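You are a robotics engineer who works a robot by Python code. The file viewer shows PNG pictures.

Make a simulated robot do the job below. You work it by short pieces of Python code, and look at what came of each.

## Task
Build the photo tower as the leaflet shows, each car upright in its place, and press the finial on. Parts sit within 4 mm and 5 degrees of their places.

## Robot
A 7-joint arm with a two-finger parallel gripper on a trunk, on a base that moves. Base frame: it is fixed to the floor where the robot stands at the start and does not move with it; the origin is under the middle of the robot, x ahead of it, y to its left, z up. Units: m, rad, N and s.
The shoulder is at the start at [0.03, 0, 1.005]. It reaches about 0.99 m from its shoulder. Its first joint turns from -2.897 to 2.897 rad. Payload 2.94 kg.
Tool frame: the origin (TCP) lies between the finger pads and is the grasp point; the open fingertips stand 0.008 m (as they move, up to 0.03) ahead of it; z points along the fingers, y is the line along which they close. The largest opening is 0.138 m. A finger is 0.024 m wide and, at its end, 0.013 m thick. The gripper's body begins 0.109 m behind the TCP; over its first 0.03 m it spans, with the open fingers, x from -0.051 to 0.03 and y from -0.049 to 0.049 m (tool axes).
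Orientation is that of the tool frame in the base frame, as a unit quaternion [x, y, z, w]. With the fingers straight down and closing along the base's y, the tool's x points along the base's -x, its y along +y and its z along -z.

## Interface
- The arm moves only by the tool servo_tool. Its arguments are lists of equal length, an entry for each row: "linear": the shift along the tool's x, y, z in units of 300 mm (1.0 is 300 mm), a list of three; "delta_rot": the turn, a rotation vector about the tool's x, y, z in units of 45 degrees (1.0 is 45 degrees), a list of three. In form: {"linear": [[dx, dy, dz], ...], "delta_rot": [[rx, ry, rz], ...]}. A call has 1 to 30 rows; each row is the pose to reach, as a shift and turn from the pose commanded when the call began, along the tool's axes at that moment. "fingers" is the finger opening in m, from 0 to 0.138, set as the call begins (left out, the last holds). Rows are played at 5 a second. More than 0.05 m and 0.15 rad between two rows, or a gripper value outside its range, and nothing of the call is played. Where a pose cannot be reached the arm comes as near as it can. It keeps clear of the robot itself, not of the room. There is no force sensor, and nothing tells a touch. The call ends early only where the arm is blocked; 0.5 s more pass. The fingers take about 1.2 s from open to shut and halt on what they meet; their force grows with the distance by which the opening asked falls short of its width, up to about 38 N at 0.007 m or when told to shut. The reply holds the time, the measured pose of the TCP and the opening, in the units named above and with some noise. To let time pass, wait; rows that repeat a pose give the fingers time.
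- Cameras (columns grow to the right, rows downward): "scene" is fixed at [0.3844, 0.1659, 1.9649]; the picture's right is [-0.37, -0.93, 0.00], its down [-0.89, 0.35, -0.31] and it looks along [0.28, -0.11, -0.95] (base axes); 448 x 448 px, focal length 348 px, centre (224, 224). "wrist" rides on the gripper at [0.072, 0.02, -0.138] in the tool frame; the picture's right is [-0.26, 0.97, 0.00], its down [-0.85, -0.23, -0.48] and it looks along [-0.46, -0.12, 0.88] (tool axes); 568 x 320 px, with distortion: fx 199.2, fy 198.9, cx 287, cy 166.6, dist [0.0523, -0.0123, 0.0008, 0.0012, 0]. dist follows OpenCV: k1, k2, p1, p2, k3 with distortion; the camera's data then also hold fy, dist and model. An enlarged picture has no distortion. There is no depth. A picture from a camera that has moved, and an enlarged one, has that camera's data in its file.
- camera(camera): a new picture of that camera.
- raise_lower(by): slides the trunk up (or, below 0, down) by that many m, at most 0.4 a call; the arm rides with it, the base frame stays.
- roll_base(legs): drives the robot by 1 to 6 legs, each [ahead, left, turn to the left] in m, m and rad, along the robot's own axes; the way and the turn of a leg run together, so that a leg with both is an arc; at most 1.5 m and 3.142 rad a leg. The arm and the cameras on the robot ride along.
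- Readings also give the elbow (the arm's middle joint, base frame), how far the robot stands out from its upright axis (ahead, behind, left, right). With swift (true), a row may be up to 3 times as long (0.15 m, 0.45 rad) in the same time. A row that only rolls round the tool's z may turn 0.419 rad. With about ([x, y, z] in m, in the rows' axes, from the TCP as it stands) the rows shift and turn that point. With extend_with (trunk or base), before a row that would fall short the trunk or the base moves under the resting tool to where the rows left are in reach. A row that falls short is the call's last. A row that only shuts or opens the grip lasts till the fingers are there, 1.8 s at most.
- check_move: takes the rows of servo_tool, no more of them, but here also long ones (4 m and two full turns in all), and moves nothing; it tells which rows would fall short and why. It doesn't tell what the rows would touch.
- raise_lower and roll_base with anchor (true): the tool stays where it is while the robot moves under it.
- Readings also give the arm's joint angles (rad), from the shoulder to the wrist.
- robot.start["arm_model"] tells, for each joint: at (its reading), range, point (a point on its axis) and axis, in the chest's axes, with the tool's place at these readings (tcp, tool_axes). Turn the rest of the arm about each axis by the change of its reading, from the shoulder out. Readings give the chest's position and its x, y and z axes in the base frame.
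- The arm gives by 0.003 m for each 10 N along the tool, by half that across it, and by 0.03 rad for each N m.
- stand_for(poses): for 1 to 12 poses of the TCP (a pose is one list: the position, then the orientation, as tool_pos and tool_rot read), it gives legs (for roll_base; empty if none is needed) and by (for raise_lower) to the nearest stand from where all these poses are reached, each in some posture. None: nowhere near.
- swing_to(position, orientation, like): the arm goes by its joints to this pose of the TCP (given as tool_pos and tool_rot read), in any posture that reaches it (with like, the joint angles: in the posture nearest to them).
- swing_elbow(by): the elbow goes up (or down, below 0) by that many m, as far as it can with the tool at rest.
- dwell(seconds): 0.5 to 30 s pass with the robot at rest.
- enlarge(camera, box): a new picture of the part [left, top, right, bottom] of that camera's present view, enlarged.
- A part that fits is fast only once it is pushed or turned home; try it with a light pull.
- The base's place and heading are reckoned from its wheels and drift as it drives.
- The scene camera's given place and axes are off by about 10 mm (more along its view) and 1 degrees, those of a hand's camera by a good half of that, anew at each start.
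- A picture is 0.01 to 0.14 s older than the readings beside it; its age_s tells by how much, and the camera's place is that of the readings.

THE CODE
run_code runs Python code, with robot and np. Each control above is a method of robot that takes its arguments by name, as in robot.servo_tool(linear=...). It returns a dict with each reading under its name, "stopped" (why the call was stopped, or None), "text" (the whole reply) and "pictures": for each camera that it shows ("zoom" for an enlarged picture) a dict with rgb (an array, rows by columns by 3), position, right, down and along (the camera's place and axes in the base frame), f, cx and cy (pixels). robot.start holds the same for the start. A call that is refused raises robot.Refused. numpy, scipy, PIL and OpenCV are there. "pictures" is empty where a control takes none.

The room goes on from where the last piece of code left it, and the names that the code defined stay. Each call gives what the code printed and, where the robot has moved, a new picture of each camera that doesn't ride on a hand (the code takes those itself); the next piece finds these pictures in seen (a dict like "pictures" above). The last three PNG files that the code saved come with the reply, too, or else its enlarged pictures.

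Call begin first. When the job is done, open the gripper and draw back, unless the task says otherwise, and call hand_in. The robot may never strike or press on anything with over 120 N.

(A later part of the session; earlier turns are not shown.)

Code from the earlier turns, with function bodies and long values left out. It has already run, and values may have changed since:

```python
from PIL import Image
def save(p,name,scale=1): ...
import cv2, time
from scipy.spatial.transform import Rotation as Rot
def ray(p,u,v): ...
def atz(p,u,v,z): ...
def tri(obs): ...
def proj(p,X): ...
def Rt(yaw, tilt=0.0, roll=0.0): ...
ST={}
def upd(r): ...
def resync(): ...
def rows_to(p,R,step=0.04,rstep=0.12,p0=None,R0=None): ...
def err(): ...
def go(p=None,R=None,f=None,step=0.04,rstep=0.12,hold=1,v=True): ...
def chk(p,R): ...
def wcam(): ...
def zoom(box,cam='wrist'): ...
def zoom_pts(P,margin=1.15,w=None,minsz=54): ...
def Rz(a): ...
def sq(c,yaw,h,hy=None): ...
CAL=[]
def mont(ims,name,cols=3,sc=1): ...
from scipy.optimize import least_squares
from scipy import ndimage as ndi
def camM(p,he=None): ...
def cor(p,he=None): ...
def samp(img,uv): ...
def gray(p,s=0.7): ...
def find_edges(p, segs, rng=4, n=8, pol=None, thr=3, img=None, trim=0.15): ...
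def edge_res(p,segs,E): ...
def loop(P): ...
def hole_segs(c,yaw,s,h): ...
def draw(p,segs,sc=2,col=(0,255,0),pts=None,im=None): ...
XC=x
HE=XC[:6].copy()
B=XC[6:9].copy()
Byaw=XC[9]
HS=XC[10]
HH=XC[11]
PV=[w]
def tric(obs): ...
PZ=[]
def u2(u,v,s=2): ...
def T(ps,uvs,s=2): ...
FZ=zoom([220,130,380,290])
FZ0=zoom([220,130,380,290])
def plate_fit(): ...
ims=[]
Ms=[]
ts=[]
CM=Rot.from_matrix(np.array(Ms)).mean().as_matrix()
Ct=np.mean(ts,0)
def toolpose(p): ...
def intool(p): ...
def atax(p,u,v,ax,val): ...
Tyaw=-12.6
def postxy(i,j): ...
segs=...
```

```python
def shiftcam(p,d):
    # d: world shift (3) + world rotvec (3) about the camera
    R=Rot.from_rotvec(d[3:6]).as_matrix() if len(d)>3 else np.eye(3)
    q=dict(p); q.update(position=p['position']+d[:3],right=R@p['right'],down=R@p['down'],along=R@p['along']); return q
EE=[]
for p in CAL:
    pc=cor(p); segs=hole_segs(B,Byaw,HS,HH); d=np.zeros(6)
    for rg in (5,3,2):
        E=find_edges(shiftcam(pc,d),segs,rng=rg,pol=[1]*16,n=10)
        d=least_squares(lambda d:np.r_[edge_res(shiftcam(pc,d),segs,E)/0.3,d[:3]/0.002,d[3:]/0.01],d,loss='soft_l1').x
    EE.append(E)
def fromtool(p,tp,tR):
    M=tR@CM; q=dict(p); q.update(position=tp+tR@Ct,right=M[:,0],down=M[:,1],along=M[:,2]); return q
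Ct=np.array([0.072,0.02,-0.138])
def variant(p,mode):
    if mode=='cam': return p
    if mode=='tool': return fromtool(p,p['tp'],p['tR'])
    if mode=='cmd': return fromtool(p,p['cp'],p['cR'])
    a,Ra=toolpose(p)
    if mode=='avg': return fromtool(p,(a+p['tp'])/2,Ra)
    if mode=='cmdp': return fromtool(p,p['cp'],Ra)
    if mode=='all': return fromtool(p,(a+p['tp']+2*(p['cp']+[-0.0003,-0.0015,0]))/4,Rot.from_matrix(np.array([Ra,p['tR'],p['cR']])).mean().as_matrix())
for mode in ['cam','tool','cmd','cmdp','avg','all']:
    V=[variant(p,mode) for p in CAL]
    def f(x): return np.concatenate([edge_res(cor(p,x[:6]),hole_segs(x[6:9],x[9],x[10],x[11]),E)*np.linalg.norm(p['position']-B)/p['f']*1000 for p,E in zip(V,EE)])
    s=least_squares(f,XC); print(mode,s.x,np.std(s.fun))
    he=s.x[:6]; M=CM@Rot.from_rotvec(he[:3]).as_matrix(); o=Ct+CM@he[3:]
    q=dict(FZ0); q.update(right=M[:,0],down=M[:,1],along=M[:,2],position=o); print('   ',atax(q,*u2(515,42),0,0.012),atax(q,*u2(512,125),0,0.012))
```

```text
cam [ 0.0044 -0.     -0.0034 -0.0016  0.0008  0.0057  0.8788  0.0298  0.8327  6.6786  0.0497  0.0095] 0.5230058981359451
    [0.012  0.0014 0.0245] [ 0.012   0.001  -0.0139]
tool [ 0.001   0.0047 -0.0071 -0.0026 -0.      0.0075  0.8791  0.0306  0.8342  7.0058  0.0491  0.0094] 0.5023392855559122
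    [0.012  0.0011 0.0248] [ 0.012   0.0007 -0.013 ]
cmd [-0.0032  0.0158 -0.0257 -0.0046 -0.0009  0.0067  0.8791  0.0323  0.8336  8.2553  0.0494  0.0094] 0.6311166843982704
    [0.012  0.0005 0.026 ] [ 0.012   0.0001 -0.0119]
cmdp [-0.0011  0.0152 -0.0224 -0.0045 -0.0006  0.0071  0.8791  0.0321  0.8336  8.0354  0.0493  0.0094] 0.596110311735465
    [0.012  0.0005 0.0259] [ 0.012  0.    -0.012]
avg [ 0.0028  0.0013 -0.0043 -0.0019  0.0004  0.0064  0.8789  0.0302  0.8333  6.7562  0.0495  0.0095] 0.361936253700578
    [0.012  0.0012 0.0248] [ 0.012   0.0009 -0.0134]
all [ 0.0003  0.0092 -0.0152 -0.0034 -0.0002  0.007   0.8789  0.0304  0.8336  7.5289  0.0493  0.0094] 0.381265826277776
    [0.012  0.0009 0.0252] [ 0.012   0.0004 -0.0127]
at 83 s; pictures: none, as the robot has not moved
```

```python
V=[variant(p,'avg') for p in CAL]; N=len(V)
def shifttool(p,d):
    a,Ra=toolpose(p); R=Rot.from_rotvec(d[3:6]).as_matrix()
    return fromtool(p,a+d[:3],R@Ra)
from scipy.sparse import lil_matrix
def f(x):
    segs=hole_segs(x[6:9],x[9],x[10],x[11]); out=[]
    for k,(p,E) in enumerate(zip(V,EE)):
        d=x[12+6*k:18+6*k]
        out+= [edge_res(cor(shifttool(p,d),x[:6]),segs,E)/0.5,d[:3]/0.0005,d[3:]/0.001]
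    return np.concatenate(out)
n=[len(E)+6 for E in EE]; J=lil_matrix((sum(n),12+6*N),dtype=int); o=0
for k in range(N): J[o:o+n[k],:12]=1; J[o:o+n[k],12+6*k:18+6*k]=1; o+=n[k]
xs=np.r_[[1e-3]*9,0.1,1e-4,1e-4,[1e-3]*(6*N)]
s=least_squares(f,np.r_[XC,np.zeros(6*N)],jac_sparsity=J,x_scale=xs,tr_options={'atol':1e-12,'btol':1e-12})
x=s.x; print(x[:12],np.std(s.fun)); D=x[12:].reshape(N,6); print(D.std(0)*1000)
Jm=s.jac.toarray(); print(np.sqrt(np.diag(np.linalg.inv(Jm.T@Jm)))[:12]*1000)
HE=x[:6].copy(); B=x[6:9].copy(); Byaw=x[9]; HS=x[10]; HH=x[11]
print(atax(intool(FZ0),*u2(515,42),0,0.012),atax(intool(FZ0),*u2(512,125),0,0.012))
for k in range(N):
    a,Ra=toolpose(shifttool(V[k],D[k])); print(k,((a-CAL[k]['cp'])*1000).round(2),np.degrees(Rot.from_matrix(Ra@CAL[k]['cR'].T).as_rotvec()).round(2),np.degrees(Rot.from_matrix(Ra@CAL[k]['tR'].T).as_rotvec()).round(2))
```

```text
[ 0.0029  0.0062 -0.0073 -0.003   0.0003  0.0071  0.8789  0.0301  0.8334  7.0288  0.0493  0.0094] 0.32847126451853287
[0.3137 0.3402 0.3954 0.3218 0.3449 0.8651]
[  0.4108   1.1535   1.6081   0.2462   0.3447   0.646    0.1175   0.1172   0.6163 109.6134   0.115    0.0225]
[0.012  0.0009 0.0249] [ 0.012   0.0004 -0.0131]
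0 [-1.1   0.25  2.01] [ 0.04 -0.2  -0.09] [ 0.13  0.15 -0.  ]
1 [-0.84 -0.67  0.94] [-0.02 -0.11 -0.1 ] [ 0.08  0.13 -0.01]
2 [-0.61 -2.29  0.71] [-0.3  -0.07 -0.26] [-0.02  0.07  0.06]
3 [-0.58 -2.67  0.62] [ 0.03  0.25 -0.12] [-0.02  0.1   0.06]
4 [-0.42 -1.74 -0.02] [-0.16  0.06 -0.15] [ 0.09 -0.    0.14]
5 [-0.17 -2.51 -0.02] [-0.14 -0.06  0.01] [-0.1   0.05 -0.01]
6 [-0.44 -2.07 -0.88] [-0.    0.17 -0.07] [-0.08  0.09 -0.1 ]
7 [-0.77 -1.56  1.75] [-0.09  0.01  0.01] [-0.16 -0.08 -0.02]
8 [ 0.47 -1.63  0.32] [-0.25 -0.09 -0.02] [-0.03  0.04 -0.04]
9 [-1.52 -1.09 -1.39] [-0.24  0.04 -0.04] [-0.   -0.06 -0.  ]
10 [-1.47 -2.57 -0.48] [ 0.02 -0.18 -0.12] [ 0.01  0.   -0.06]
11 [ 0.12 -2.02 -0.25] [-0.05  0.08 -0.05] [ 0.12 -0.02 -0.05]
12 [-0.02 -1.94  0.3 ] [-0.39 -0.05 -0.11] [-0.02 -0.01 -0.05]
13 [-0.53 -1.7  -0.81] [-0.09 -0.17  0.01] [-0.01 -0.04 -0.06]
14 [-0.01 -2.25 -0.55] [ 0.08 -0.07  0.04] [0.07 0.09 0.04]
15 [ 0.5  -2.09  0.47] [ 0.   -0.03  0.09] [ 0.01 -0.02 -0.  ]
16 [-0.43 -2.01  0.22] [-0.09  0.07  0.04] [-0.09  0.07  0.03]
17 [ 0.42 -2.13  0.15] [ 0.02 -0.04 -0.08] [ 0.02 -0.04 -0.08]
18 [-0.31 -1.44 -0.8 ] [-0.06 -0.02  0.09] [ 0.06 -0.01 -0.1 ]
19 [-1.22 -2.04 -0.77] [ 0.05 -0.1  -0.04] [ 0.13 -0.02  0.04]
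20 [-0.43 -2.35  0.14] [-0.08  0.05 -0.02] [-0.01 -0.02 -0.01]
21 [-0.15 -1.76  0.15] [-0.24  0.2  -0.04] [-0.04  0.04 -0.1 ]
22 [-0.61 -2.33  0.44] [-0.16  0.05  0.06] [-0.04  0.06 -0.04]
at 83 s; pictures: none, as the robot has not moved
```

```python
ST['cp']=ST['cp']+[-0.0004,-0.0019,0]
def wv():  # wrist picture with averaged pose
    w=wcam(); w['tp']=ST['p'].copy(); w['tR']=ST['R'].copy(); return w
def best(p):
    a,Ra=toolpose(p)
    return cor(fromtool(p,(a+p['tp'])/2,Ra))
def holder_fit(p,c,yaw):
    pc=best(p); x=np.array(c[:2])
    for rg in (8,4,2):
        sg=lambda x:loop(sq([x[0],x[1],0.8145],yaw,0.0147))
        E=find_edges(pc,sg(x),rng=rg,n=10,img=ndi.gaussian_filter(p['rgb'][...,0].astype(float)-p['rgb'][...,2],0.7),pol=[-1]*4)
        x=least_squares(lambda x:edge_res(pc,sg(x),E),x,loss='soft_l1').x
    return x
RP=Rt(Tyaw,15)
c=postxy(0,0)
go([0.80,0.15,1.04],RP,f=0.04)
go(c+[0,0,0.96],RP,hold=2)
z=zoom_pts(np.r_[sq(c+[0,0,0.81],0,0.02),sq(c+[0,0,0.917],0,0.015)])
Image.fromarray(draw(best(z),loop(sq(c+[0,0,0.8145],Tyaw,0.0147))+loop(sq(c+[0,0,0.917],Tyaw,0.0059)))).save('a.png')
go(c+[0,0,0.905],RP,step=0.02,hold=2)
z=zoom_pts(np.r_[sq(c+[0,0,0.81],0,0.02),sq(c+[0,0,0.917],0,0.025)])
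Image.fromarray(draw(best(z),loop(sq(c+[0,0,0.8145],Tyaw,0.0147))+loop(sq(c+[0,0,0.917],Tyaw,0.0059)))).save('b.png')
```

```text
at [0.7999 0.1477 1.0384] err mm [-0.1 -2.3 -1.6] deg [-0.09 -0.26 -0.15] w 0.0395 q [-0.288, 0.393, -0.037, 1.785, -0.073, 0.707, 0.276] cz 1.1528
at [0.6855 0.3033 0.9595] err mm [ 0.1 -1.8 -0.5] deg [-0.29 -0.12 -0.29] w 0.0395 q [-0.757, 0.353, -0.105, 2.142, -0.284, 0.452, 0.88] cz 1.1528
at [0.6856 0.3076 0.9032] err mm [ 0.2  2.5 -1.8] deg [-0.17 -0.13 -0.28] w 0.0395 q [-0.794, 0.485, -0.141, 2.157, -0.314, 0.307, 0.937] cz 1.1529
at 88 s; pictures: scene, a.png, b.png
```

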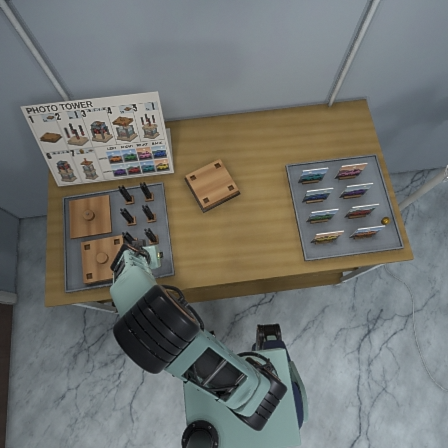

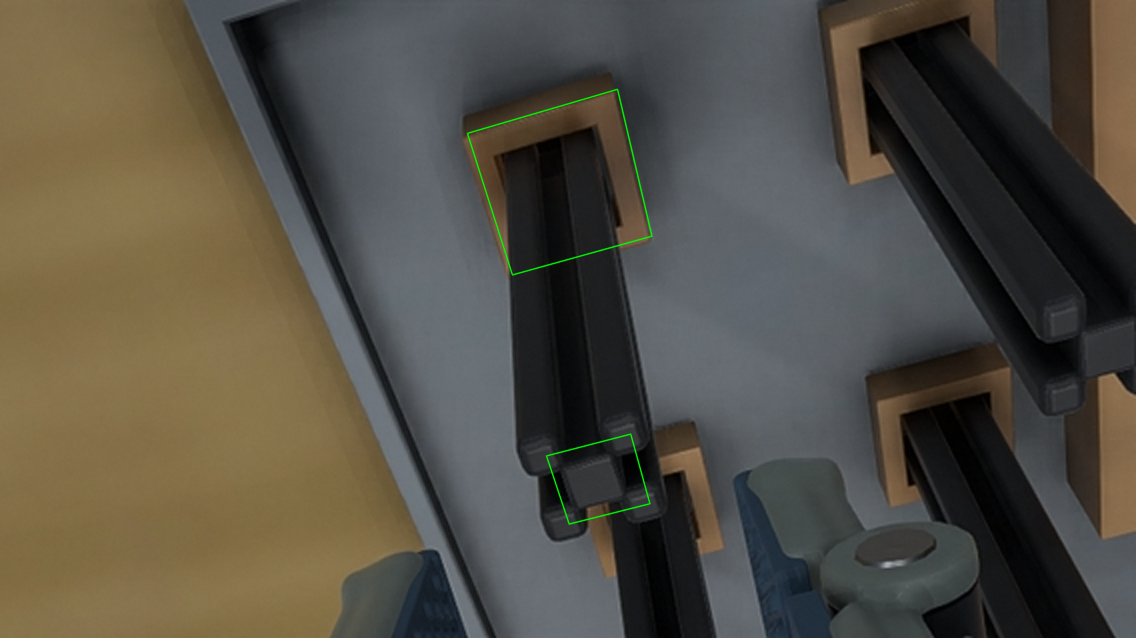

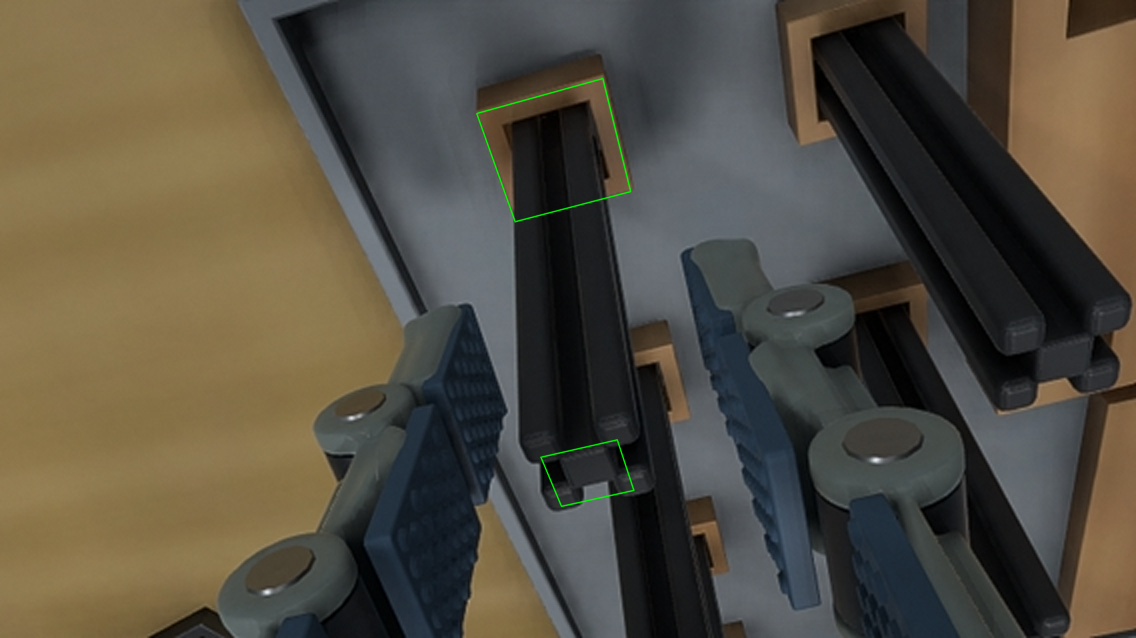

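```python
def T(ps,uvs,s=2): 
    x,e=tri([(best(p),*u2(*uv,s)) for p,uv in zip(ps,uvs) if uv is not None]); print(x,np.round(np.array(e)*1000,2)); return x
c1=T(PZ,[(656,462),(652,464),(665,472)])
T(PZ,[(535,434),(577,318),(542,249)]);T(PZ,[(622,287),(657,177),(637,106)])
c2=T(PZ,[(1044,342),(1044,359),(1062,364)])
c0=T(PZ+[z],[None,(518,41),(558,71),(588,466)])
for i in range(3):
    upd(robot.dwell(seconds=0.5)); w=wv(); print(err(),(toolpose(w)[0]-ST['cp'])*1000,ST['r']['joint angles'])
print(atax(intool(z),*u2(588,466),0,(RP.T@(c0-ST['p']))[0]))
```

```text
[0.7634 0.2877 0.9158] [0.17 0.39 0.37]
[0.7749 0.2704 0.8146] [0.27 0.51 0.33]
[0.753  0.305  0.8139] [0.62 1.25 0.78]
[0.7779 0.3564 0.9164] [0.11 0.53 0.45]
[0.6847 0.3049 0.9161] [0.45 0.8  0.54]
(array([ 0.2,  2.4, -1.8]), array([-0.1606, -0.0191, -0.2792])) [-1.7068  1.3047 -0.4373] [-0.792, 0.483, -0.141, 2.157, -0.314, 0.307, 0.935]
(array([ 0.2,  2.4, -1.7]), array([-0.1606, -0.0191, -0.2792])) [-1.7081  1.3055 -0.3388] [-0.792, 0.483, -0.141, 2.157, -0.314, 0.307, 0.935]
(array([ 0.2,  2.4, -1.7]), array([-0.1606, -0.0191, -0.2792])) [-1.7134  1.3081 -0.4444] [-0.792, 0.483, -0.141, 2.157, -0.314, 0.307, 0.935]
[-0.003  -0.0013 -0.0126]
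at 90 s; pictures: scene
```

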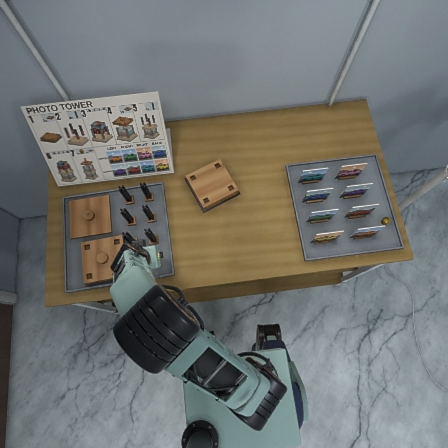

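```python
def meas():
    w=wv(); a,Ra=toolpose(w); return (a+w['tp'])/2,Ra
go(ST['cp']+RP@np.array([0,-0.0019,0]),hold=2)
print((meas()[0]-ST['cp'])*1000)
z2=zoom_pts(np.r_[sq(c+[0,0,0.81],0,0.02),sq(c+[0,0,0.917],0,0.025)])
save(z2,'a.png',2)
```

```text
at [0.6863 0.3042 0.9044] err mm [ 1.3  1.  -0.6] deg [-0.16 -0.02 -0.28] w 0.0395 q [-0.785, 0.483, -0.14, 2.159, -0.314, 0.305, 0.93] cz 1.1528
[ 0.7107  0.6869 -1.0236]
at 90 s; pictures: scene, a.png
```

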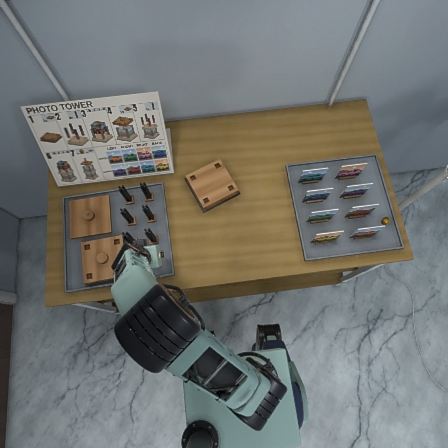

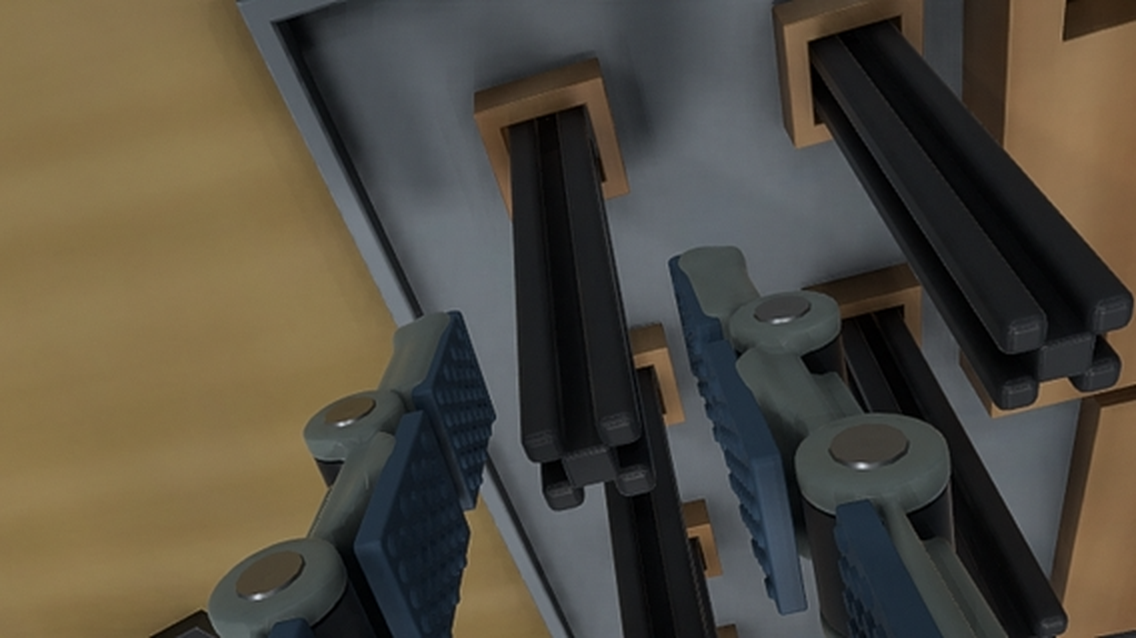

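```python
print(atax(intool(z2),*u2(589,466),0,-0.003))
go(f=0.0,hold=6)
G0=meas(); print(G0[0])
go(ST['cp']+[0,0,0.02],step=0.01)
go(ST['cp']+[0,0,0.125])
go([0.80,0.13,1.05],Rt(Byaw,15),hold=2)
def zoom_tool(P,margin=1.15,minsz=54):
    w=wcam(); a,Ra=toolpose(w); return zoom_pts(a+np.array(P)@Ra.T,margin,w,minsz)
def post_in_tool(G,c,yaw,L=0.113,ztop=0.916):
    p,R=G; return R.T@(np.array([c[0],c[1],ztop])-p), R.T@Rz(yaw)
pt,pR=post_in_tool(G0,c0,Tyaw); print(pt,pR)
PW=0.0086; PL=0.113
def post_pts(pt,pR,z): return pt+sq([0,0,z],0,PW)@pR.T
z=zoom_tool(np.r_[post_pts(pt,pR,0),post_pts(pt,pR,-PL)],margin=1.3)
Image.fromarray(draw(intool(z),loop(post_pts(pt,pR,0))+loop(post_pts(pt,pR,-PL)))).save('a.png')
zb=zoom_tool(post_pts(pt,pR,-PL+0.01))
Image.fromarray(draw(intool(zb),loop(post_pts(pt,pR,-PL)))).save('b.png')
```

```text
[-0.003   0.0007 -0.0118]
at [0.6863 0.3042 0.9044] err mm [ 1.3  1.  -0.6] deg [-0.16 -0.02 -0.28] w 0.0179 q [-0.787, 0.483, -0.141, 2.159, -0.314, 0.305, 0.93] cz 1.1528
[0.6857 0.3039 0.904 ]
at [0.6841 0.3047 0.9232] err mm [-0.9  1.5 -1.8] deg [-0.16 -0.02 -0.28] w 0.0179 q [-0.775, 0.433, -0.126, 2.157, -0.304, 0.358, 0.911] cz 1.1528
at [0.6846 0.3039 1.0493] err mm [-0.4  0.7 -0.7] deg [-0.16 -0.02 -0.28] w 0.0179 q [-0.726, 0.182, -0.068, 2.054, -0.223, 0.707, 0.789] cz 1.1528
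at [0.8    0.1313 1.05  ] err mm [0.  1.3 0. ] deg [-0.35  0.02 -0.02] w 0.0179 q [-0.195, 0.38, -0.03, 1.77, 0.086, 0.737, -0.262] cz 1.1528
[-0.002   0.0008 -0.0119] [[-0.9651  0.004  -0.2617]
 [ 0.0043  1.     -0.0005]
 [ 0.2617 -0.0016 -0.9651]]
at 97 s; pictures: scene, a.png, b.png
```

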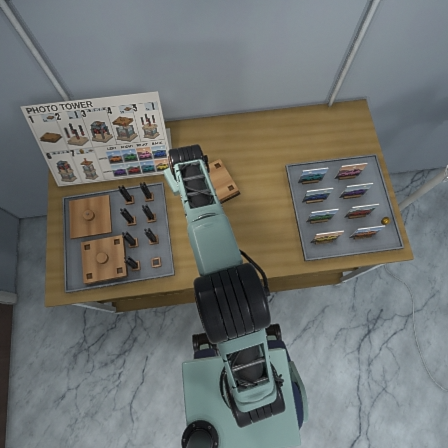

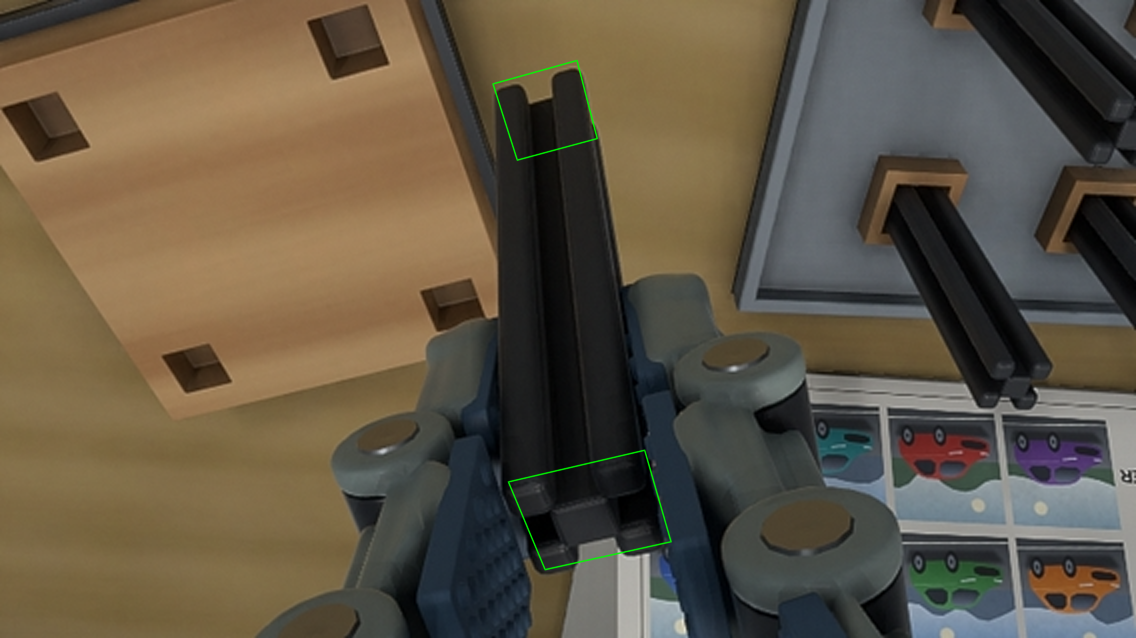

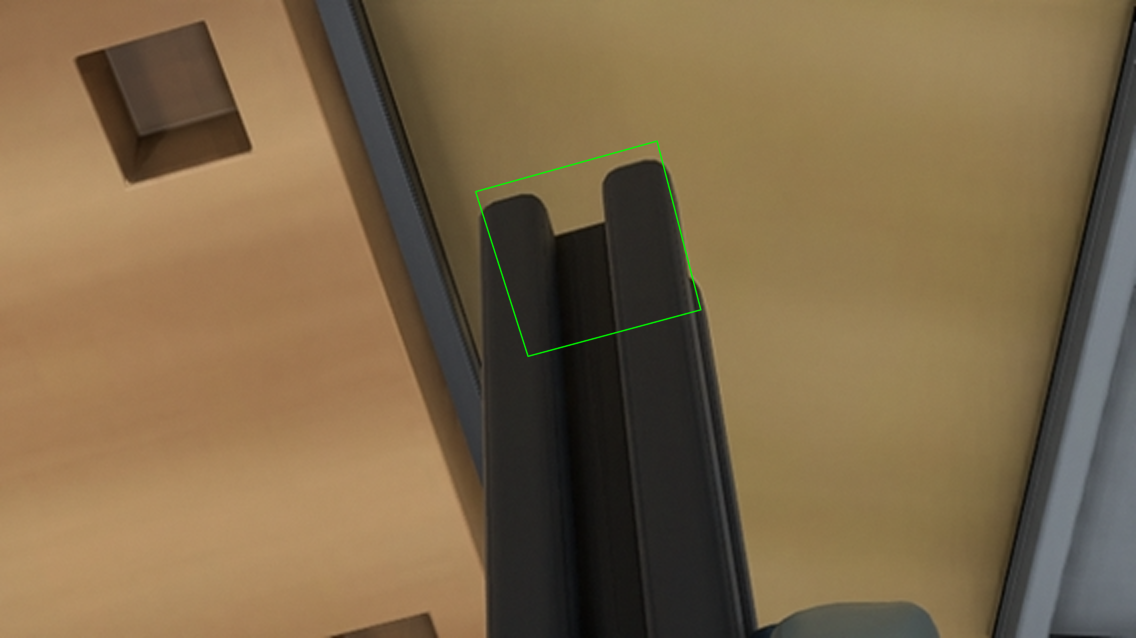

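```python
def inobj(p,o,R):
    q=dict(p); q.update(position=R.T@(p['position']-o),right=R.T@p['right'],down=R.T@p['down'],along=R.T@p['along']); return q
zo=inobj(intool(z),pt,pR); zbo=inobj(intool(zb),pt,pR)
print('top core',[atax(zo,*u2(*uv),2,0) for uv in [(552,509),(607,496),(619,535),(565,547)]])
print('bottom core',[atax(zbo,*u2(*uv),0,-0.0036) for uv in [(555,237),(605,224)]])
print('sides',[atax(zbo,*u2(*uv),0,-0.009) for uv in [(481,230),(486,550),(552,230),(575,600),(605,190),(645,620),(680,230),(730,620)]])
# core size from earlier top view
print([atz(best(PZ[0]),*u2(*uv),0.916) for uv in [(633,448),(671,440),(678,476),(641,485)]])
zt=zoom_tool(np.r_[post_pts(pt,pR,0),post_pts(pt,pR,-0.02)])
im=zt['rgb'].astype(float); im=np.clip((im/255)**0.6*1.5,0,1)*255; save({'rgb':im.astype(np.uint8)},'a.png',2)
s=zoom([180,140,255,215],'scene'); save(s,'b.png',1.5)
```

```text
top core [array([-0.0022, -0.0047, -0.    ]), array([-0.0023,  0.0025,  0.    ]), array([0.0052, 0.0024, 0.    ]), array([ 0.0052, -0.0049,  0.    ])]
bottom core [array([-0.0036, -0.0025, -0.1102]), array([-0.0036,  0.0022, -0.1101])]
sides [array([-0.009 , -0.0081, -0.1039]), array([-0.009 , -0.0087, -0.052 ]), array([-0.009 , -0.0017, -0.1001]), array([-0.009 , -0.0025, -0.0427]), array([-0.009 ,  0.0034, -0.105 ]), array([-0.009 ,  0.0023, -0.0382]), array([-0.009 ,  0.0093, -0.0935]), array([-0.009 ,  0.008 , -0.0357])]
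[array([0.7589, 0.2852, 0.916 ]), array([0.7611, 0.2918, 0.916 ]), array([0.7679, 0.2903, 0.916 ]), array([0.766 , 0.2836, 0.916 ])]
at 97 s; pictures: a.png, b.png
```

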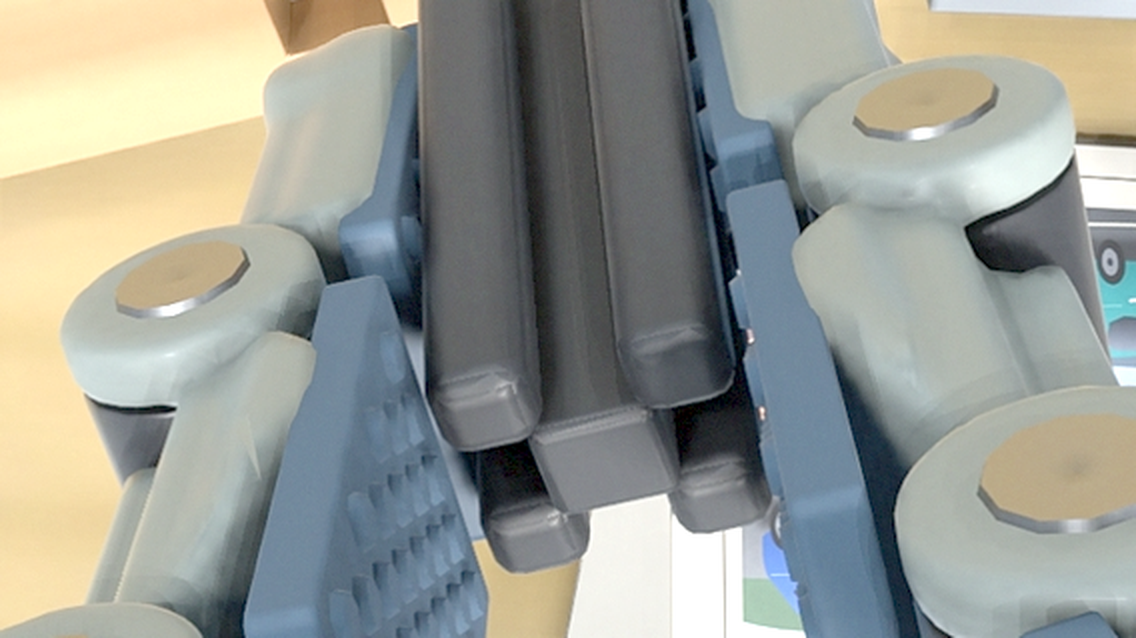

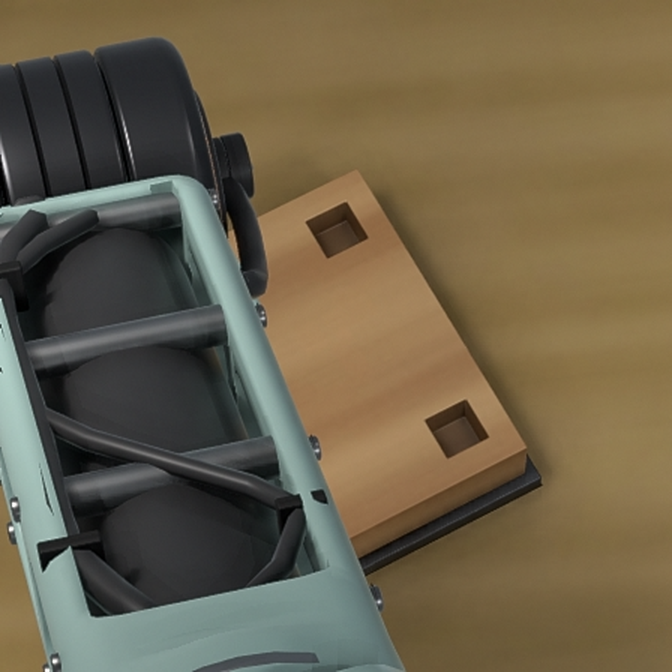

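```python
PW=0.009
def box(o,R,x,y,z): return np.array(o)+np.array([[a,b,c] for a in x for b in y for c in z])@np.array(R).T
def finger_boxes(w):
    Bx=[]
    for s in(-1,1):
        Bx.append(box([0,0,0],np.eye(3),(-0.013,0.014),(s*(w/2-0.001),s*(w/2+0.015)),(-0.02,0.027)))
        Bx.append(box([0,0,0],np.eye(3),(-0.015,0.017),(s*(w/2-0.001),s*(w/2+0.024)),(-0.06,-0.002)))
        Bx.append(box([0,0,0],np.eye(3),(-0.015,0.017),(s*(w/2-0.001),s*(0.055+w/4)),(-0.11,-0.05)))
    return Bx
def maskof(p,boxes,dil=3):
    m=np.zeros(p['rgb'].shape[:2],np.uint8)
    for b in boxes:
        if ((b-p['position'])@p['along']).min()<0.005: continue
        cv2.fillConvexPoly(m,cv2.convexHull(np.clip(proj(p,b),-5000,5000).astype(np.int32)),1)
    return cv2.dilate(m,np.ones((2*dil+1,2*dil+1),np.uint8)) if dil else m
def unmasked(E,m): return [e for e in E if not m[int(np.clip(round(e[1][1]),0,m.shape[0]-1)),int(np.clip(round(e[1][0]),0,m.shape[1]-1))]]
def colour_edges(p,segs,rng,n,thr=4,trim=0.1):
    # strongest colour edge, either polarity
    im=[ndi.gaussian_filter(p['rgb'][...,c].astype(float),0.7) for c in range(3)]
    out=[];H,W=im[0].shape
    for i,(A,Bb) in enumerate(segs):
        a,b=proj(p,np.array([A,Bb])); L=np.linalg.norm(b-a)
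        if L<3: continue
        t=(b-a)/L; nn=np.array([-t[1],t[0]]); ds=np.arange(-rng-0.5,rng+0.51,0.25)
        for s in np.linspace(trim,1-trim,n if n>0 else max(3,int(L/-n))):
            c=a+(b-a)*s
            if not(3<c[0]<W-3 and 3<c[1]<H-3): continue
            pr=np.array([np.mean([samp(g,c+ds[:,None]*nn+k*t) for k in(-2,-1,0,1,2)],0) for g in im])
            gr=np.linalg.norm(pr[:,4:]-pr[:,:-4],axis=0)/1.73; dd=ds[2:-2]; j=gr.argmax()
            if gr[j]<thr or j==0 or j==len(gr)-1: continue
            lo=max(0,j-3);hi=min(len(gr),j+4); ww=np.clip(gr[lo:hi]-0.6*gr[j],0,None)
            out.append((i,c+nn*(ww@dd[lo:hi])/ww.sum()))
    return out
def locate(p,segs,occ_world=(),occ_tool=(),width=0.018,sig=(0.0007,0.001),rngs=(0.003,0.0015,0.0008)):
    a,Ra=toolpose(p); a=(a+p['tp'])/2; d=np.zeros(6)
    mk=lambda d:cor(fromtool(p,a+d[:3],Rot.from_rotvec(d[3:]).as_matrix()@Ra))
    m=maskof(mk(d),occ_world,5)|maskof(intool(p),list(occ_tool)+finger_boxes(width),4)
    ppm=p['f']/np.linalg.norm(np.mean(np.array(segs).reshape(-1,3),0)-p['position'])
    for rg in rngs:
        E=unmasked(colour_edges(mk(d),segs,max(1.5,rg*ppm),-5),m)
        s=least_squares(lambda d:np.r_[edge_res(mk(d),segs,E)/(0.0003*ppm),d[:3]/sig[0],d[3:]/sig[1]],d,loss='soft_l1',x_scale=1e-3); d=s.x
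    rs=edge_res(mk(d),segs,E)
    return dict(p=a+d[:3],R=Rot.from_rotvec(d[3:]).as_matrix()@Ra,cam=mk(d),E=E,rms=np.std(rs)/ppm*1000 if len(rs) else -1,d=d)
def fit_post(pt,pR,show=None):
    z=zoom_tool(np.r_[post_pts(pt,pR,-0.055),post_pts(pt,pR,-PL-0.005)],margin=1.2); zc=intool(z)
    def pose(x):
        R=pR@Rot.from_rotvec([x[2],0,0]).as_matrix(); return pt+pR@np.array([x[0],x[1],0]),R
    L=[([-0.008,-0.009,-0.05],[-0.008,-0.009,-PL+0.006]),([0.008,0.009,-PL+0.008],[0.008,0.009,-0.065]),([-0.0036,-0.002,-PL],[-0.0036,0.0018,-PL])]
    def sg(x):
        o,R=pose(x); return [(o+R@np.array(a),o+R@np.array(b)) for a,b in L]
    x=np.zeros(3)
    for rg in(14,6,3):
        E=find_edges(zc,sg(x),rng=rg,n=12,thr=5,trim=0.1)
        s=least_squares(lambda x:np.r_[edge_res(zc,sg(x),E)/0.5,x[2]/0.005,x[1]/0.002],x,loss='soft_l1',x_scale=1e-3); x=s.x
    print('in-hand',x*1000,'rms',np.std(edge_res(zc,sg(x),E)).round(2),np.bincount([e[0] for e in E]))
    im=draw(zc,sg(x),sc=1)
    return pose(x)+(im,)
pt2,pR2,im=fit_post(pt,pR); Image.fromarray(im).save('a.png')
holes=sq(B,Byaw,HS)  # 0 near right,1 far right,2 far left,3 near left
base_segs=hole_segs(B,Byaw,HS,HH)+loop(sq(B,Byaw,0.0695))
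def tool_for(o_w,R_w,o_t,R_t):
    R=R_w@R_t.T; return np.array(o_w)-R@o_t,R
def post_pose(h,dz,pt,pR,yaw): return tool_for(h+[0,0,PL+dz],Rz(yaw),pt,pR)
p,R=post_pose(holes[1],0.012,pt2,pR2,Byaw); print(chk(p,R))
go(p+[0,0,0.04],R); go(p,R,step=0.02,hold=2)
def look_post(h,pt,pR,segs,occ=(),rad=0.035):
    z=zoom_pts(sq(h,Byaw,rad),margin=1.0)
    held=box(pt,pR,(-PW,PW),(-PW,PW),(-PL,0))
    Lc=locate(z,segs,occ,[held])
    bot=Lc['p']+Lc['R']@(pt+pR@np.array([0,0,-PL])); Rw=Lc['R']@pR
    e=Rz(Byaw).T@(bot-h); ang=np.degrees(Rot.from_matrix(Rz(Byaw).T@Rw).as_rotvec())
    print('bottom-hole mm',(e*1000).round(2),'ang',ang.round(2),'n',len(Lc['E']),'rms',round(Lc['rms'],2),'d',(Lc['d']*1000).round(1))
    im=draw(Lc['cam'],segs,pts=[e_[1] for e_ in Lc['E']]); im=draw(Lc['cam'],loop(bot+sq([0,0,0],0,PW)@Rw.T),im=im,col=(255,255,0))
    return bot-h,Rw,im
e,Rw,im=look_post(holes[1],pt2,pR2,base_segs); Image.fromarray(im).save('b.png')
```

```text
in-hand [ 1.1331 -0.4534  3.159 ] rms 0.64 [12 12 12]
every row is in reach
at [ 0.9329 -0.0128  0.985 ] err mm [-1.   0.3 -1.4] deg [-0.14  0.1   0.11] w 0.0179 q [0.035, 0.883, -0.01, 1.094, 0.134, 0.923, -0.48] cz 1.1529
at [ 0.9334 -0.0124  0.9466] err mm [-0.5  0.7  0.2] deg [-0.14 -0.03  0.23] w 0.0179 q [0.037, 0.934, -0.003, 1.117, 0.136, 0.852, -0.489] cz 1.1529
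bottom-hole mm [-0.56 -0.58 11.32] ang [-0.08  0.08  0.13] n 131 rms 0.04 d [ 0.3 -0.8 -1.2 -0.4  0.1  0.4]
at 99 s; pictures: scene, a.png, b.png
```

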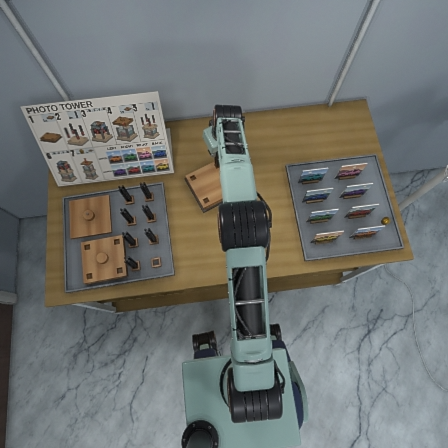

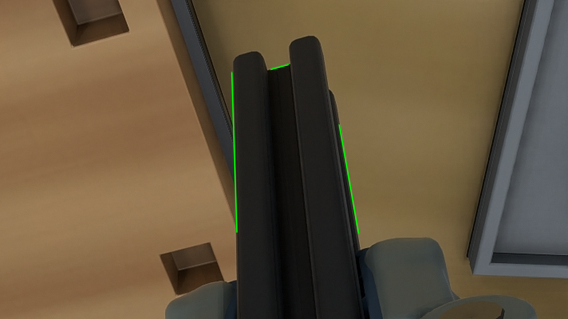

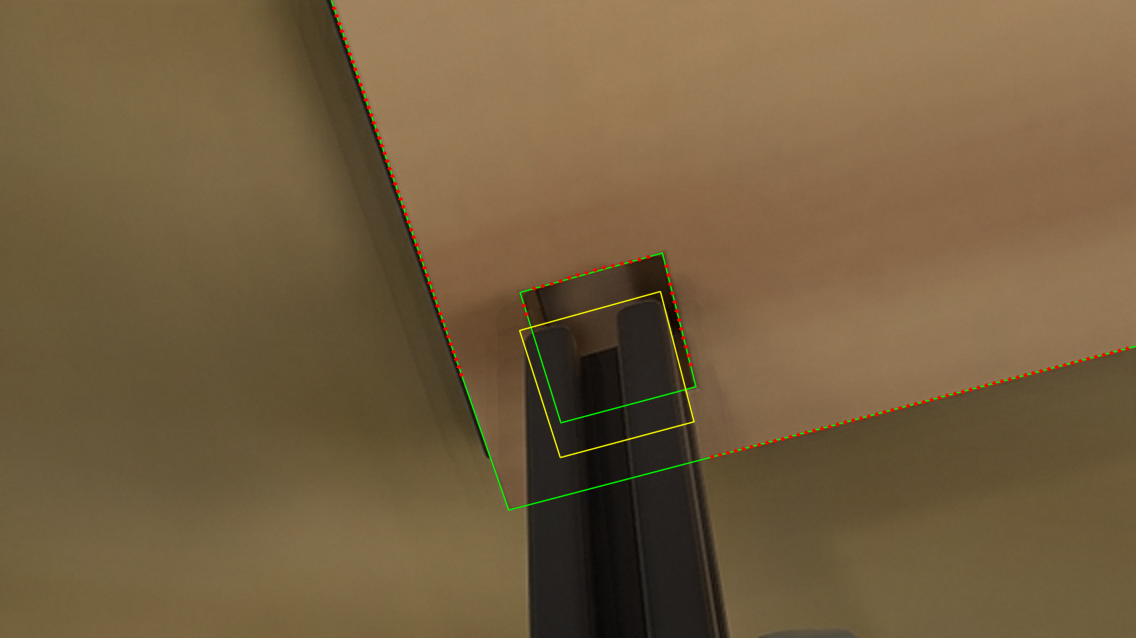

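```python
h=holes[1]
go(ST['cp']-e+[0,0,0.002],step=0.005,hold=2)
e,Rw,im1=look_post(h,pt2,pR2,base_segs)
if np.linalg.norm(e[:2])>0.0004:
    go(ST['cp']-e+[0,0,0.0015],step=0.005,hold=2)
    e,Rw,im1=look_post(h,pt2,pR2,base_segs)
Image.fromarray(im1).save('a.png')
if np.linalg.norm(e[:2])<0.0008:
    go(ST['cp']-e+[0,0,-0.005],step=0.002,hold=2)
    e,Rw,im2=look_post(h,pt2,pR2,base_segs); Image.fromarray(im2).save('b.png')
```

```text
at [ 0.9336 -0.0126  0.9367] err mm [-0.8 -0.1 -0.4] deg [-0.15  0.1   0.22] w 0.0179 q [0.037, 0.948, -0.003, 1.119, 0.136, 0.838, -0.49] cz 1.1528
bottom-hole mm [-0.05 -0.86  2.37] ang [-0.21  0.15  0.13] n 110 rms 0.04 d [ 0.6 -0.1 -0.2 -0.  -0.  -0.1]
at [ 0.9342 -0.0117  0.9356] err mm [-0.2 -0.1 -0.6] deg [-0.12  0.1  -0.  ] w 0.0179 q [0.035, 0.946, -0.003, 1.122, 0.136, 0.833, -0.489] cz 1.1528
bottom-hole mm [-0.15  0.77  1.62] ang [-0.17  0.1   0.14] n 103 rms 0.02 d [ 0.3  0.7  0.1  0.1 -0.1 -0.2]
at [ 0.9347 -0.0126  0.9312] err mm [ 0.1 -0.2  1.6] deg [-0.24 -0.26  0.21] w 0.0179 q [0.037, 0.953, -0.002, 1.127, 0.136, 0.819, -0.49] cz 1.1529
bottom-hole mm [ 0.53  0.43 -3.5 ] ang [-0.14 -0.09  0.09] n 101 rms 0.01 d [-0.5 -0.2 -0.2 -0.1  0.1 -0. ]
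at 102 s; pictures: scene, a.png, b.png
```

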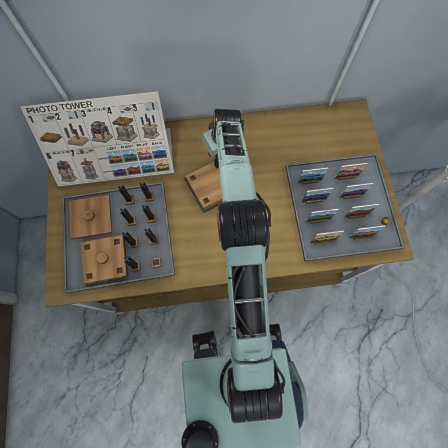

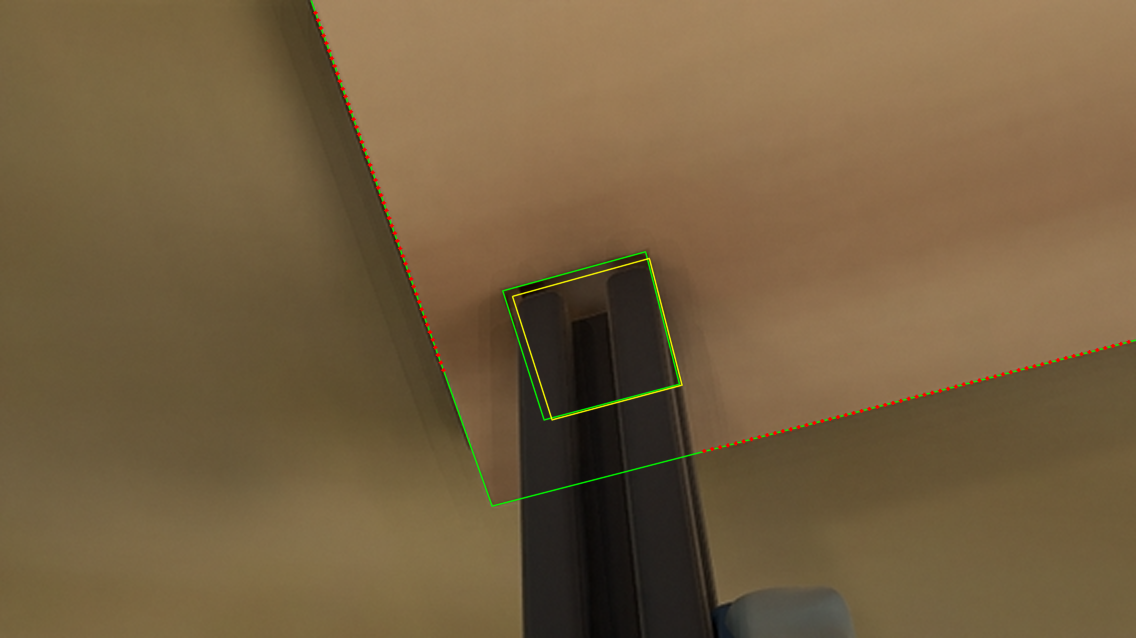

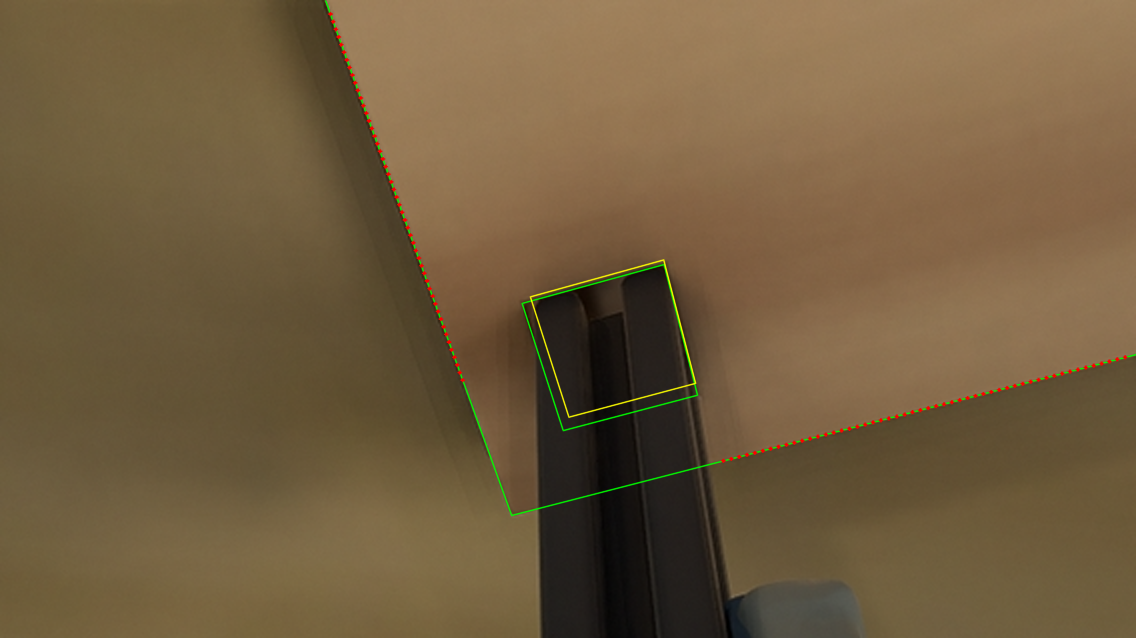

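```python
go(ST['cp']-np.r_[e[:2]*0.7,0.006],step=0.002,hold=2); e,Rw,im=look_post(h,pt2,pR2,base_segs)
for i in range(3):
    go(ST['cp']-np.r_[e[:2]*0.5,0.0025],step=0.002,hold=2); e,Rw,im=look_post(h,pt2,pR2,base_segs)
Image.fromarray(im).save('a.png')
```

```text
at [ 0.9356 -0.0119  0.9222] err mm [ 1.3  0.8 -1.4] deg [-0.24 -0.38  0.21] w 0.0179 q [0.037, 0.96, 0.0, 1.134, 0.138, 0.799, -0.494] cz 1.1528
bottom-hole mm [  1.36   0.05 -11.62] ang [-0.18 -0.21  0.12] n 101 rms 0.02 d [-0.4 -0.5 -0.2 -0.1  0.1  0. ]
at [ 0.9355 -0.0132  0.9216] err mm [ 1.9 -0.4  0.5] deg [-0.11 -0.37  0.11] w 0.0179 q [0.04, 0.962, 0.003, 1.138, 0.14, 0.796, -0.497] cz 1.1528
bottom-hole mm [  1.03  -0.01 -12.24] ang [-0.06 -0.37  0.06] n 103 rms 0.02 d [-0.6  0.1 -0.3 -0.1  0.1  0.2]
at [ 0.9341 -0.0124  0.9196] err mm [1.  0.5 1. ] deg [-0.11 -0.37  0.11] w 0.0179 q [0.04, 0.965, 0.003, 1.138, 0.14, 0.791, -0.497] cz 1.1528
bottom-hole mm [  0.74  -0.07 -14.44] ang [-0.21 -0.34  0.13] n 103 rms 0.03 d [ 0.   0.5 -0.   0.2  0.  -0.2]
at [ 0.9349 -0.013   0.9171] err mm [ 2.2 -0.1  1. ] deg [-0.2  -0.49 -0.02] w 0.0179 q [0.042, 0.963, 0.005, 1.148, 0.141, 0.778, -0.499] cz 1.1528
bottom-hole mm [  1.35  -0.19 -17.38] ang [-0.27 -0.65  0.17] n 102 rms 0.03 d [-0.4  0.4 -0.3  0.2  0.1 -0.3]
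at 106 s; pictures: scene, a.png
```

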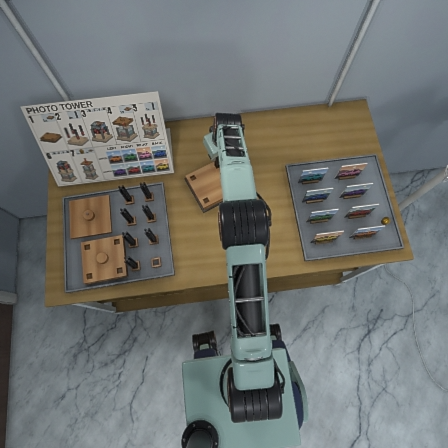

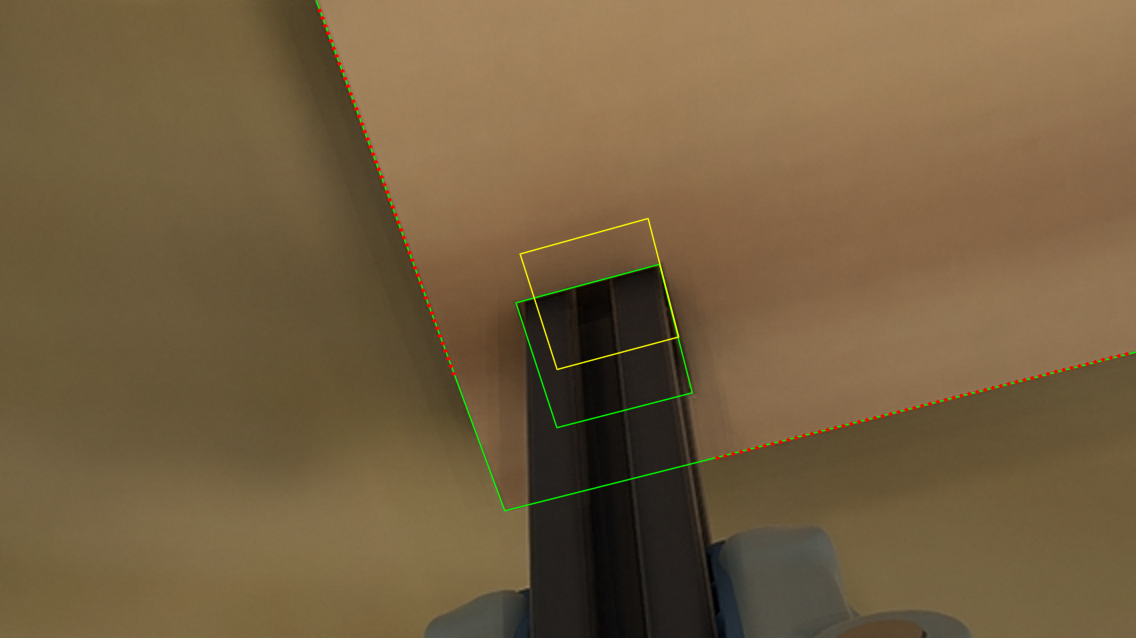

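```python
go(ST['cp']-[0,0,0.002],step=0.002,hold=2); e,Rw,im=look_post(h,pt2,pR2,base_segs)
zt2=zoom_tool(np.r_[post_pts(pt,pR,0),post_pts(pt,pR,-0.02)])
def bright(z): return (np.clip((z['rgb']/255)**0.6*1.5,0,1)*255).astype(np.uint8)
mont([bright(zt),bright(zt2)],'a.png',2)
```

```text
at [ 0.9336 -0.0118  0.9153] err mm [0.9 1.1 1.2] deg [-0.21 -0.37 -0.02] w 0.0179 q [0.042, 0.97, 0.003, 1.14, 0.14, 0.785, -0.499] cz 1.1529
bottom-hole mm [  0.94  -0.13 -18.16] ang [-0.19 -0.33  0.07] n 102 rms 0.02 d [ 0.3 -0.1  0.2  0.  -0.   0. ]
at 107 s; pictures: scene, a.png
```

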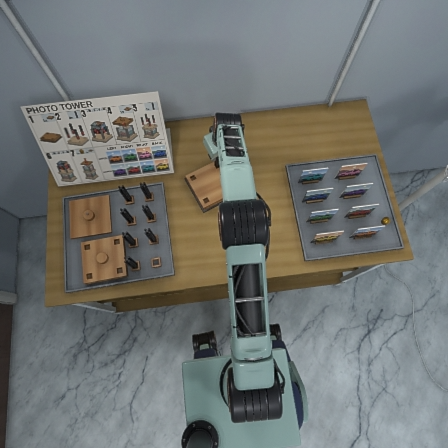

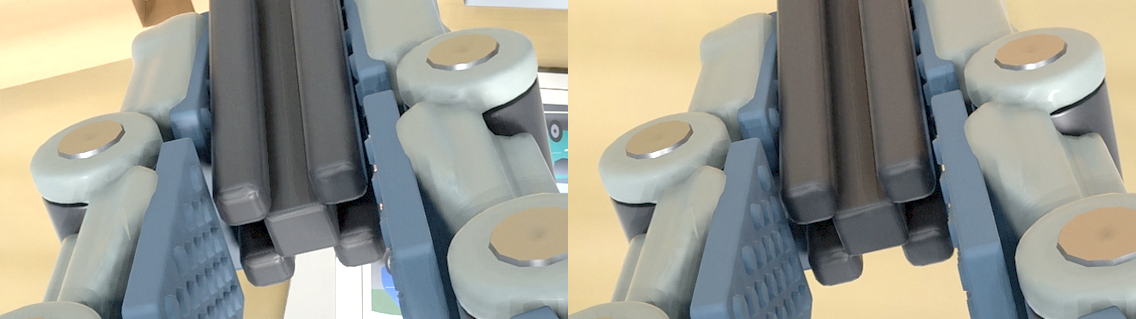

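```python
go(ST['cp']-[0,0,0.002],step=0.002,hold=2); e,Rw,im=look_post(h,pt2,pR2,base_segs)
zt2=zoom_tool(np.r_[post_pts(pt,pR,0),post_pts(pt,pR,-0.02)])
mont([bright(zt),bright(zt2)],'a.png',2)
```

```text
at [ 0.9334 -0.0117  0.9153] err mm [0.7 1.2 3.2] deg [-0.2  -0.49 -0.02] w 0.0179 q [0.042, 0.969, 0.005, 1.145, 0.14, 0.778, -0.499] cz 1.1529
bottom-hole mm [  0.8   -0.07 -17.84] ang [-0.25 -0.64  0.12] n 102 rms 0.02 d [-0.  -0.6  0.  -0.   0.  -0. ]
at 108 s; pictures: scene, a.png
```

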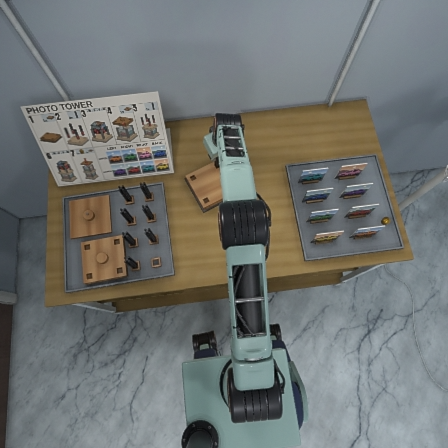

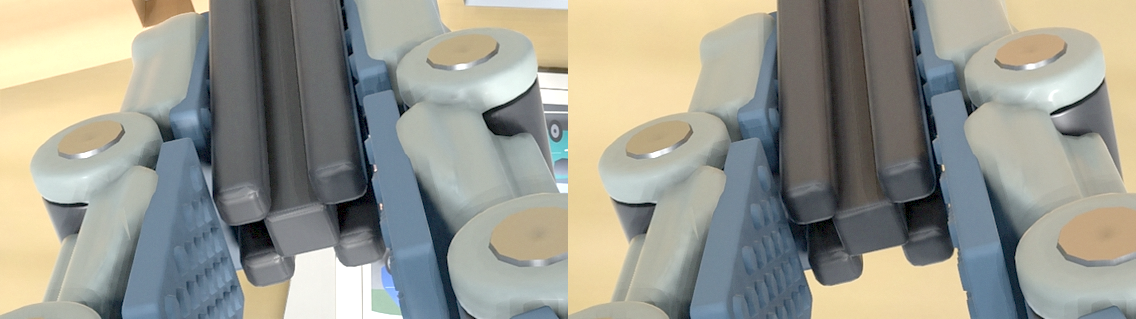

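```python
go(ST['cp']+[0.0005,0,0.002],hold=1)
go(f=0.04,hold=4)
go(ST['cp']+[0,0,0.05],step=0.02,hold=2)
PL=0.111; HD=0.016; ZT1=0.9284
def post_wire(h,ztop,z0,yaw):
    t=sq([h[0],h[1],ztop],yaw,PW); b=sq([h[0],h[1],z0],yaw,PW)
    return loop(t)+loop(sq([h[0],h[1],ztop],yaw,0.0036))+list(zip(t,b))
def post_box(h,z0,z1): return box([h[0],h[1],0],Rz(Byaw),(-PW,PW),(-PW,PW),(z0,z1))
z=zoom_pts(post_box(h,B[2]-0.01,ZT1),margin=1.3)
Lc=locate(z,base_segs,[post_box(h,B[2],ZT1)],width=0.04)
Image.fromarray(draw(Lc['cam'],base_segs+post_wire(h,ZT1,B[2],Byaw))).save('a.png')
```

```text
at [ 0.9336 -0.0118  0.9153] err mm [0.4 1.1 1.2] deg [-0.21 -0.37 -0.02] w 0.0179 q [0.042, 0.969, 0.005, 1.141, 0.14, 0.784, -0.499] cz 1.1528
at [ 0.932  -0.0128  0.9141] err mm [-1.2  0.1  0. ] deg [-0.02 -0.02  0.13] w 0.0401 q [0.044, 0.974, 0.005, 1.134, 0.14, 0.792, -0.499] cz 1.1528
at [ 0.9334 -0.0128  0.9636] err mm [ 0.2  0.1 -0.5] deg [-0.13 -0.03  0.12] w 0.0401 q [0.04, 0.908, 0.002, 1.114, 0.133, 0.881, -0.483] cz 1.1528
at 111 s; pictures: scene, a.png
```

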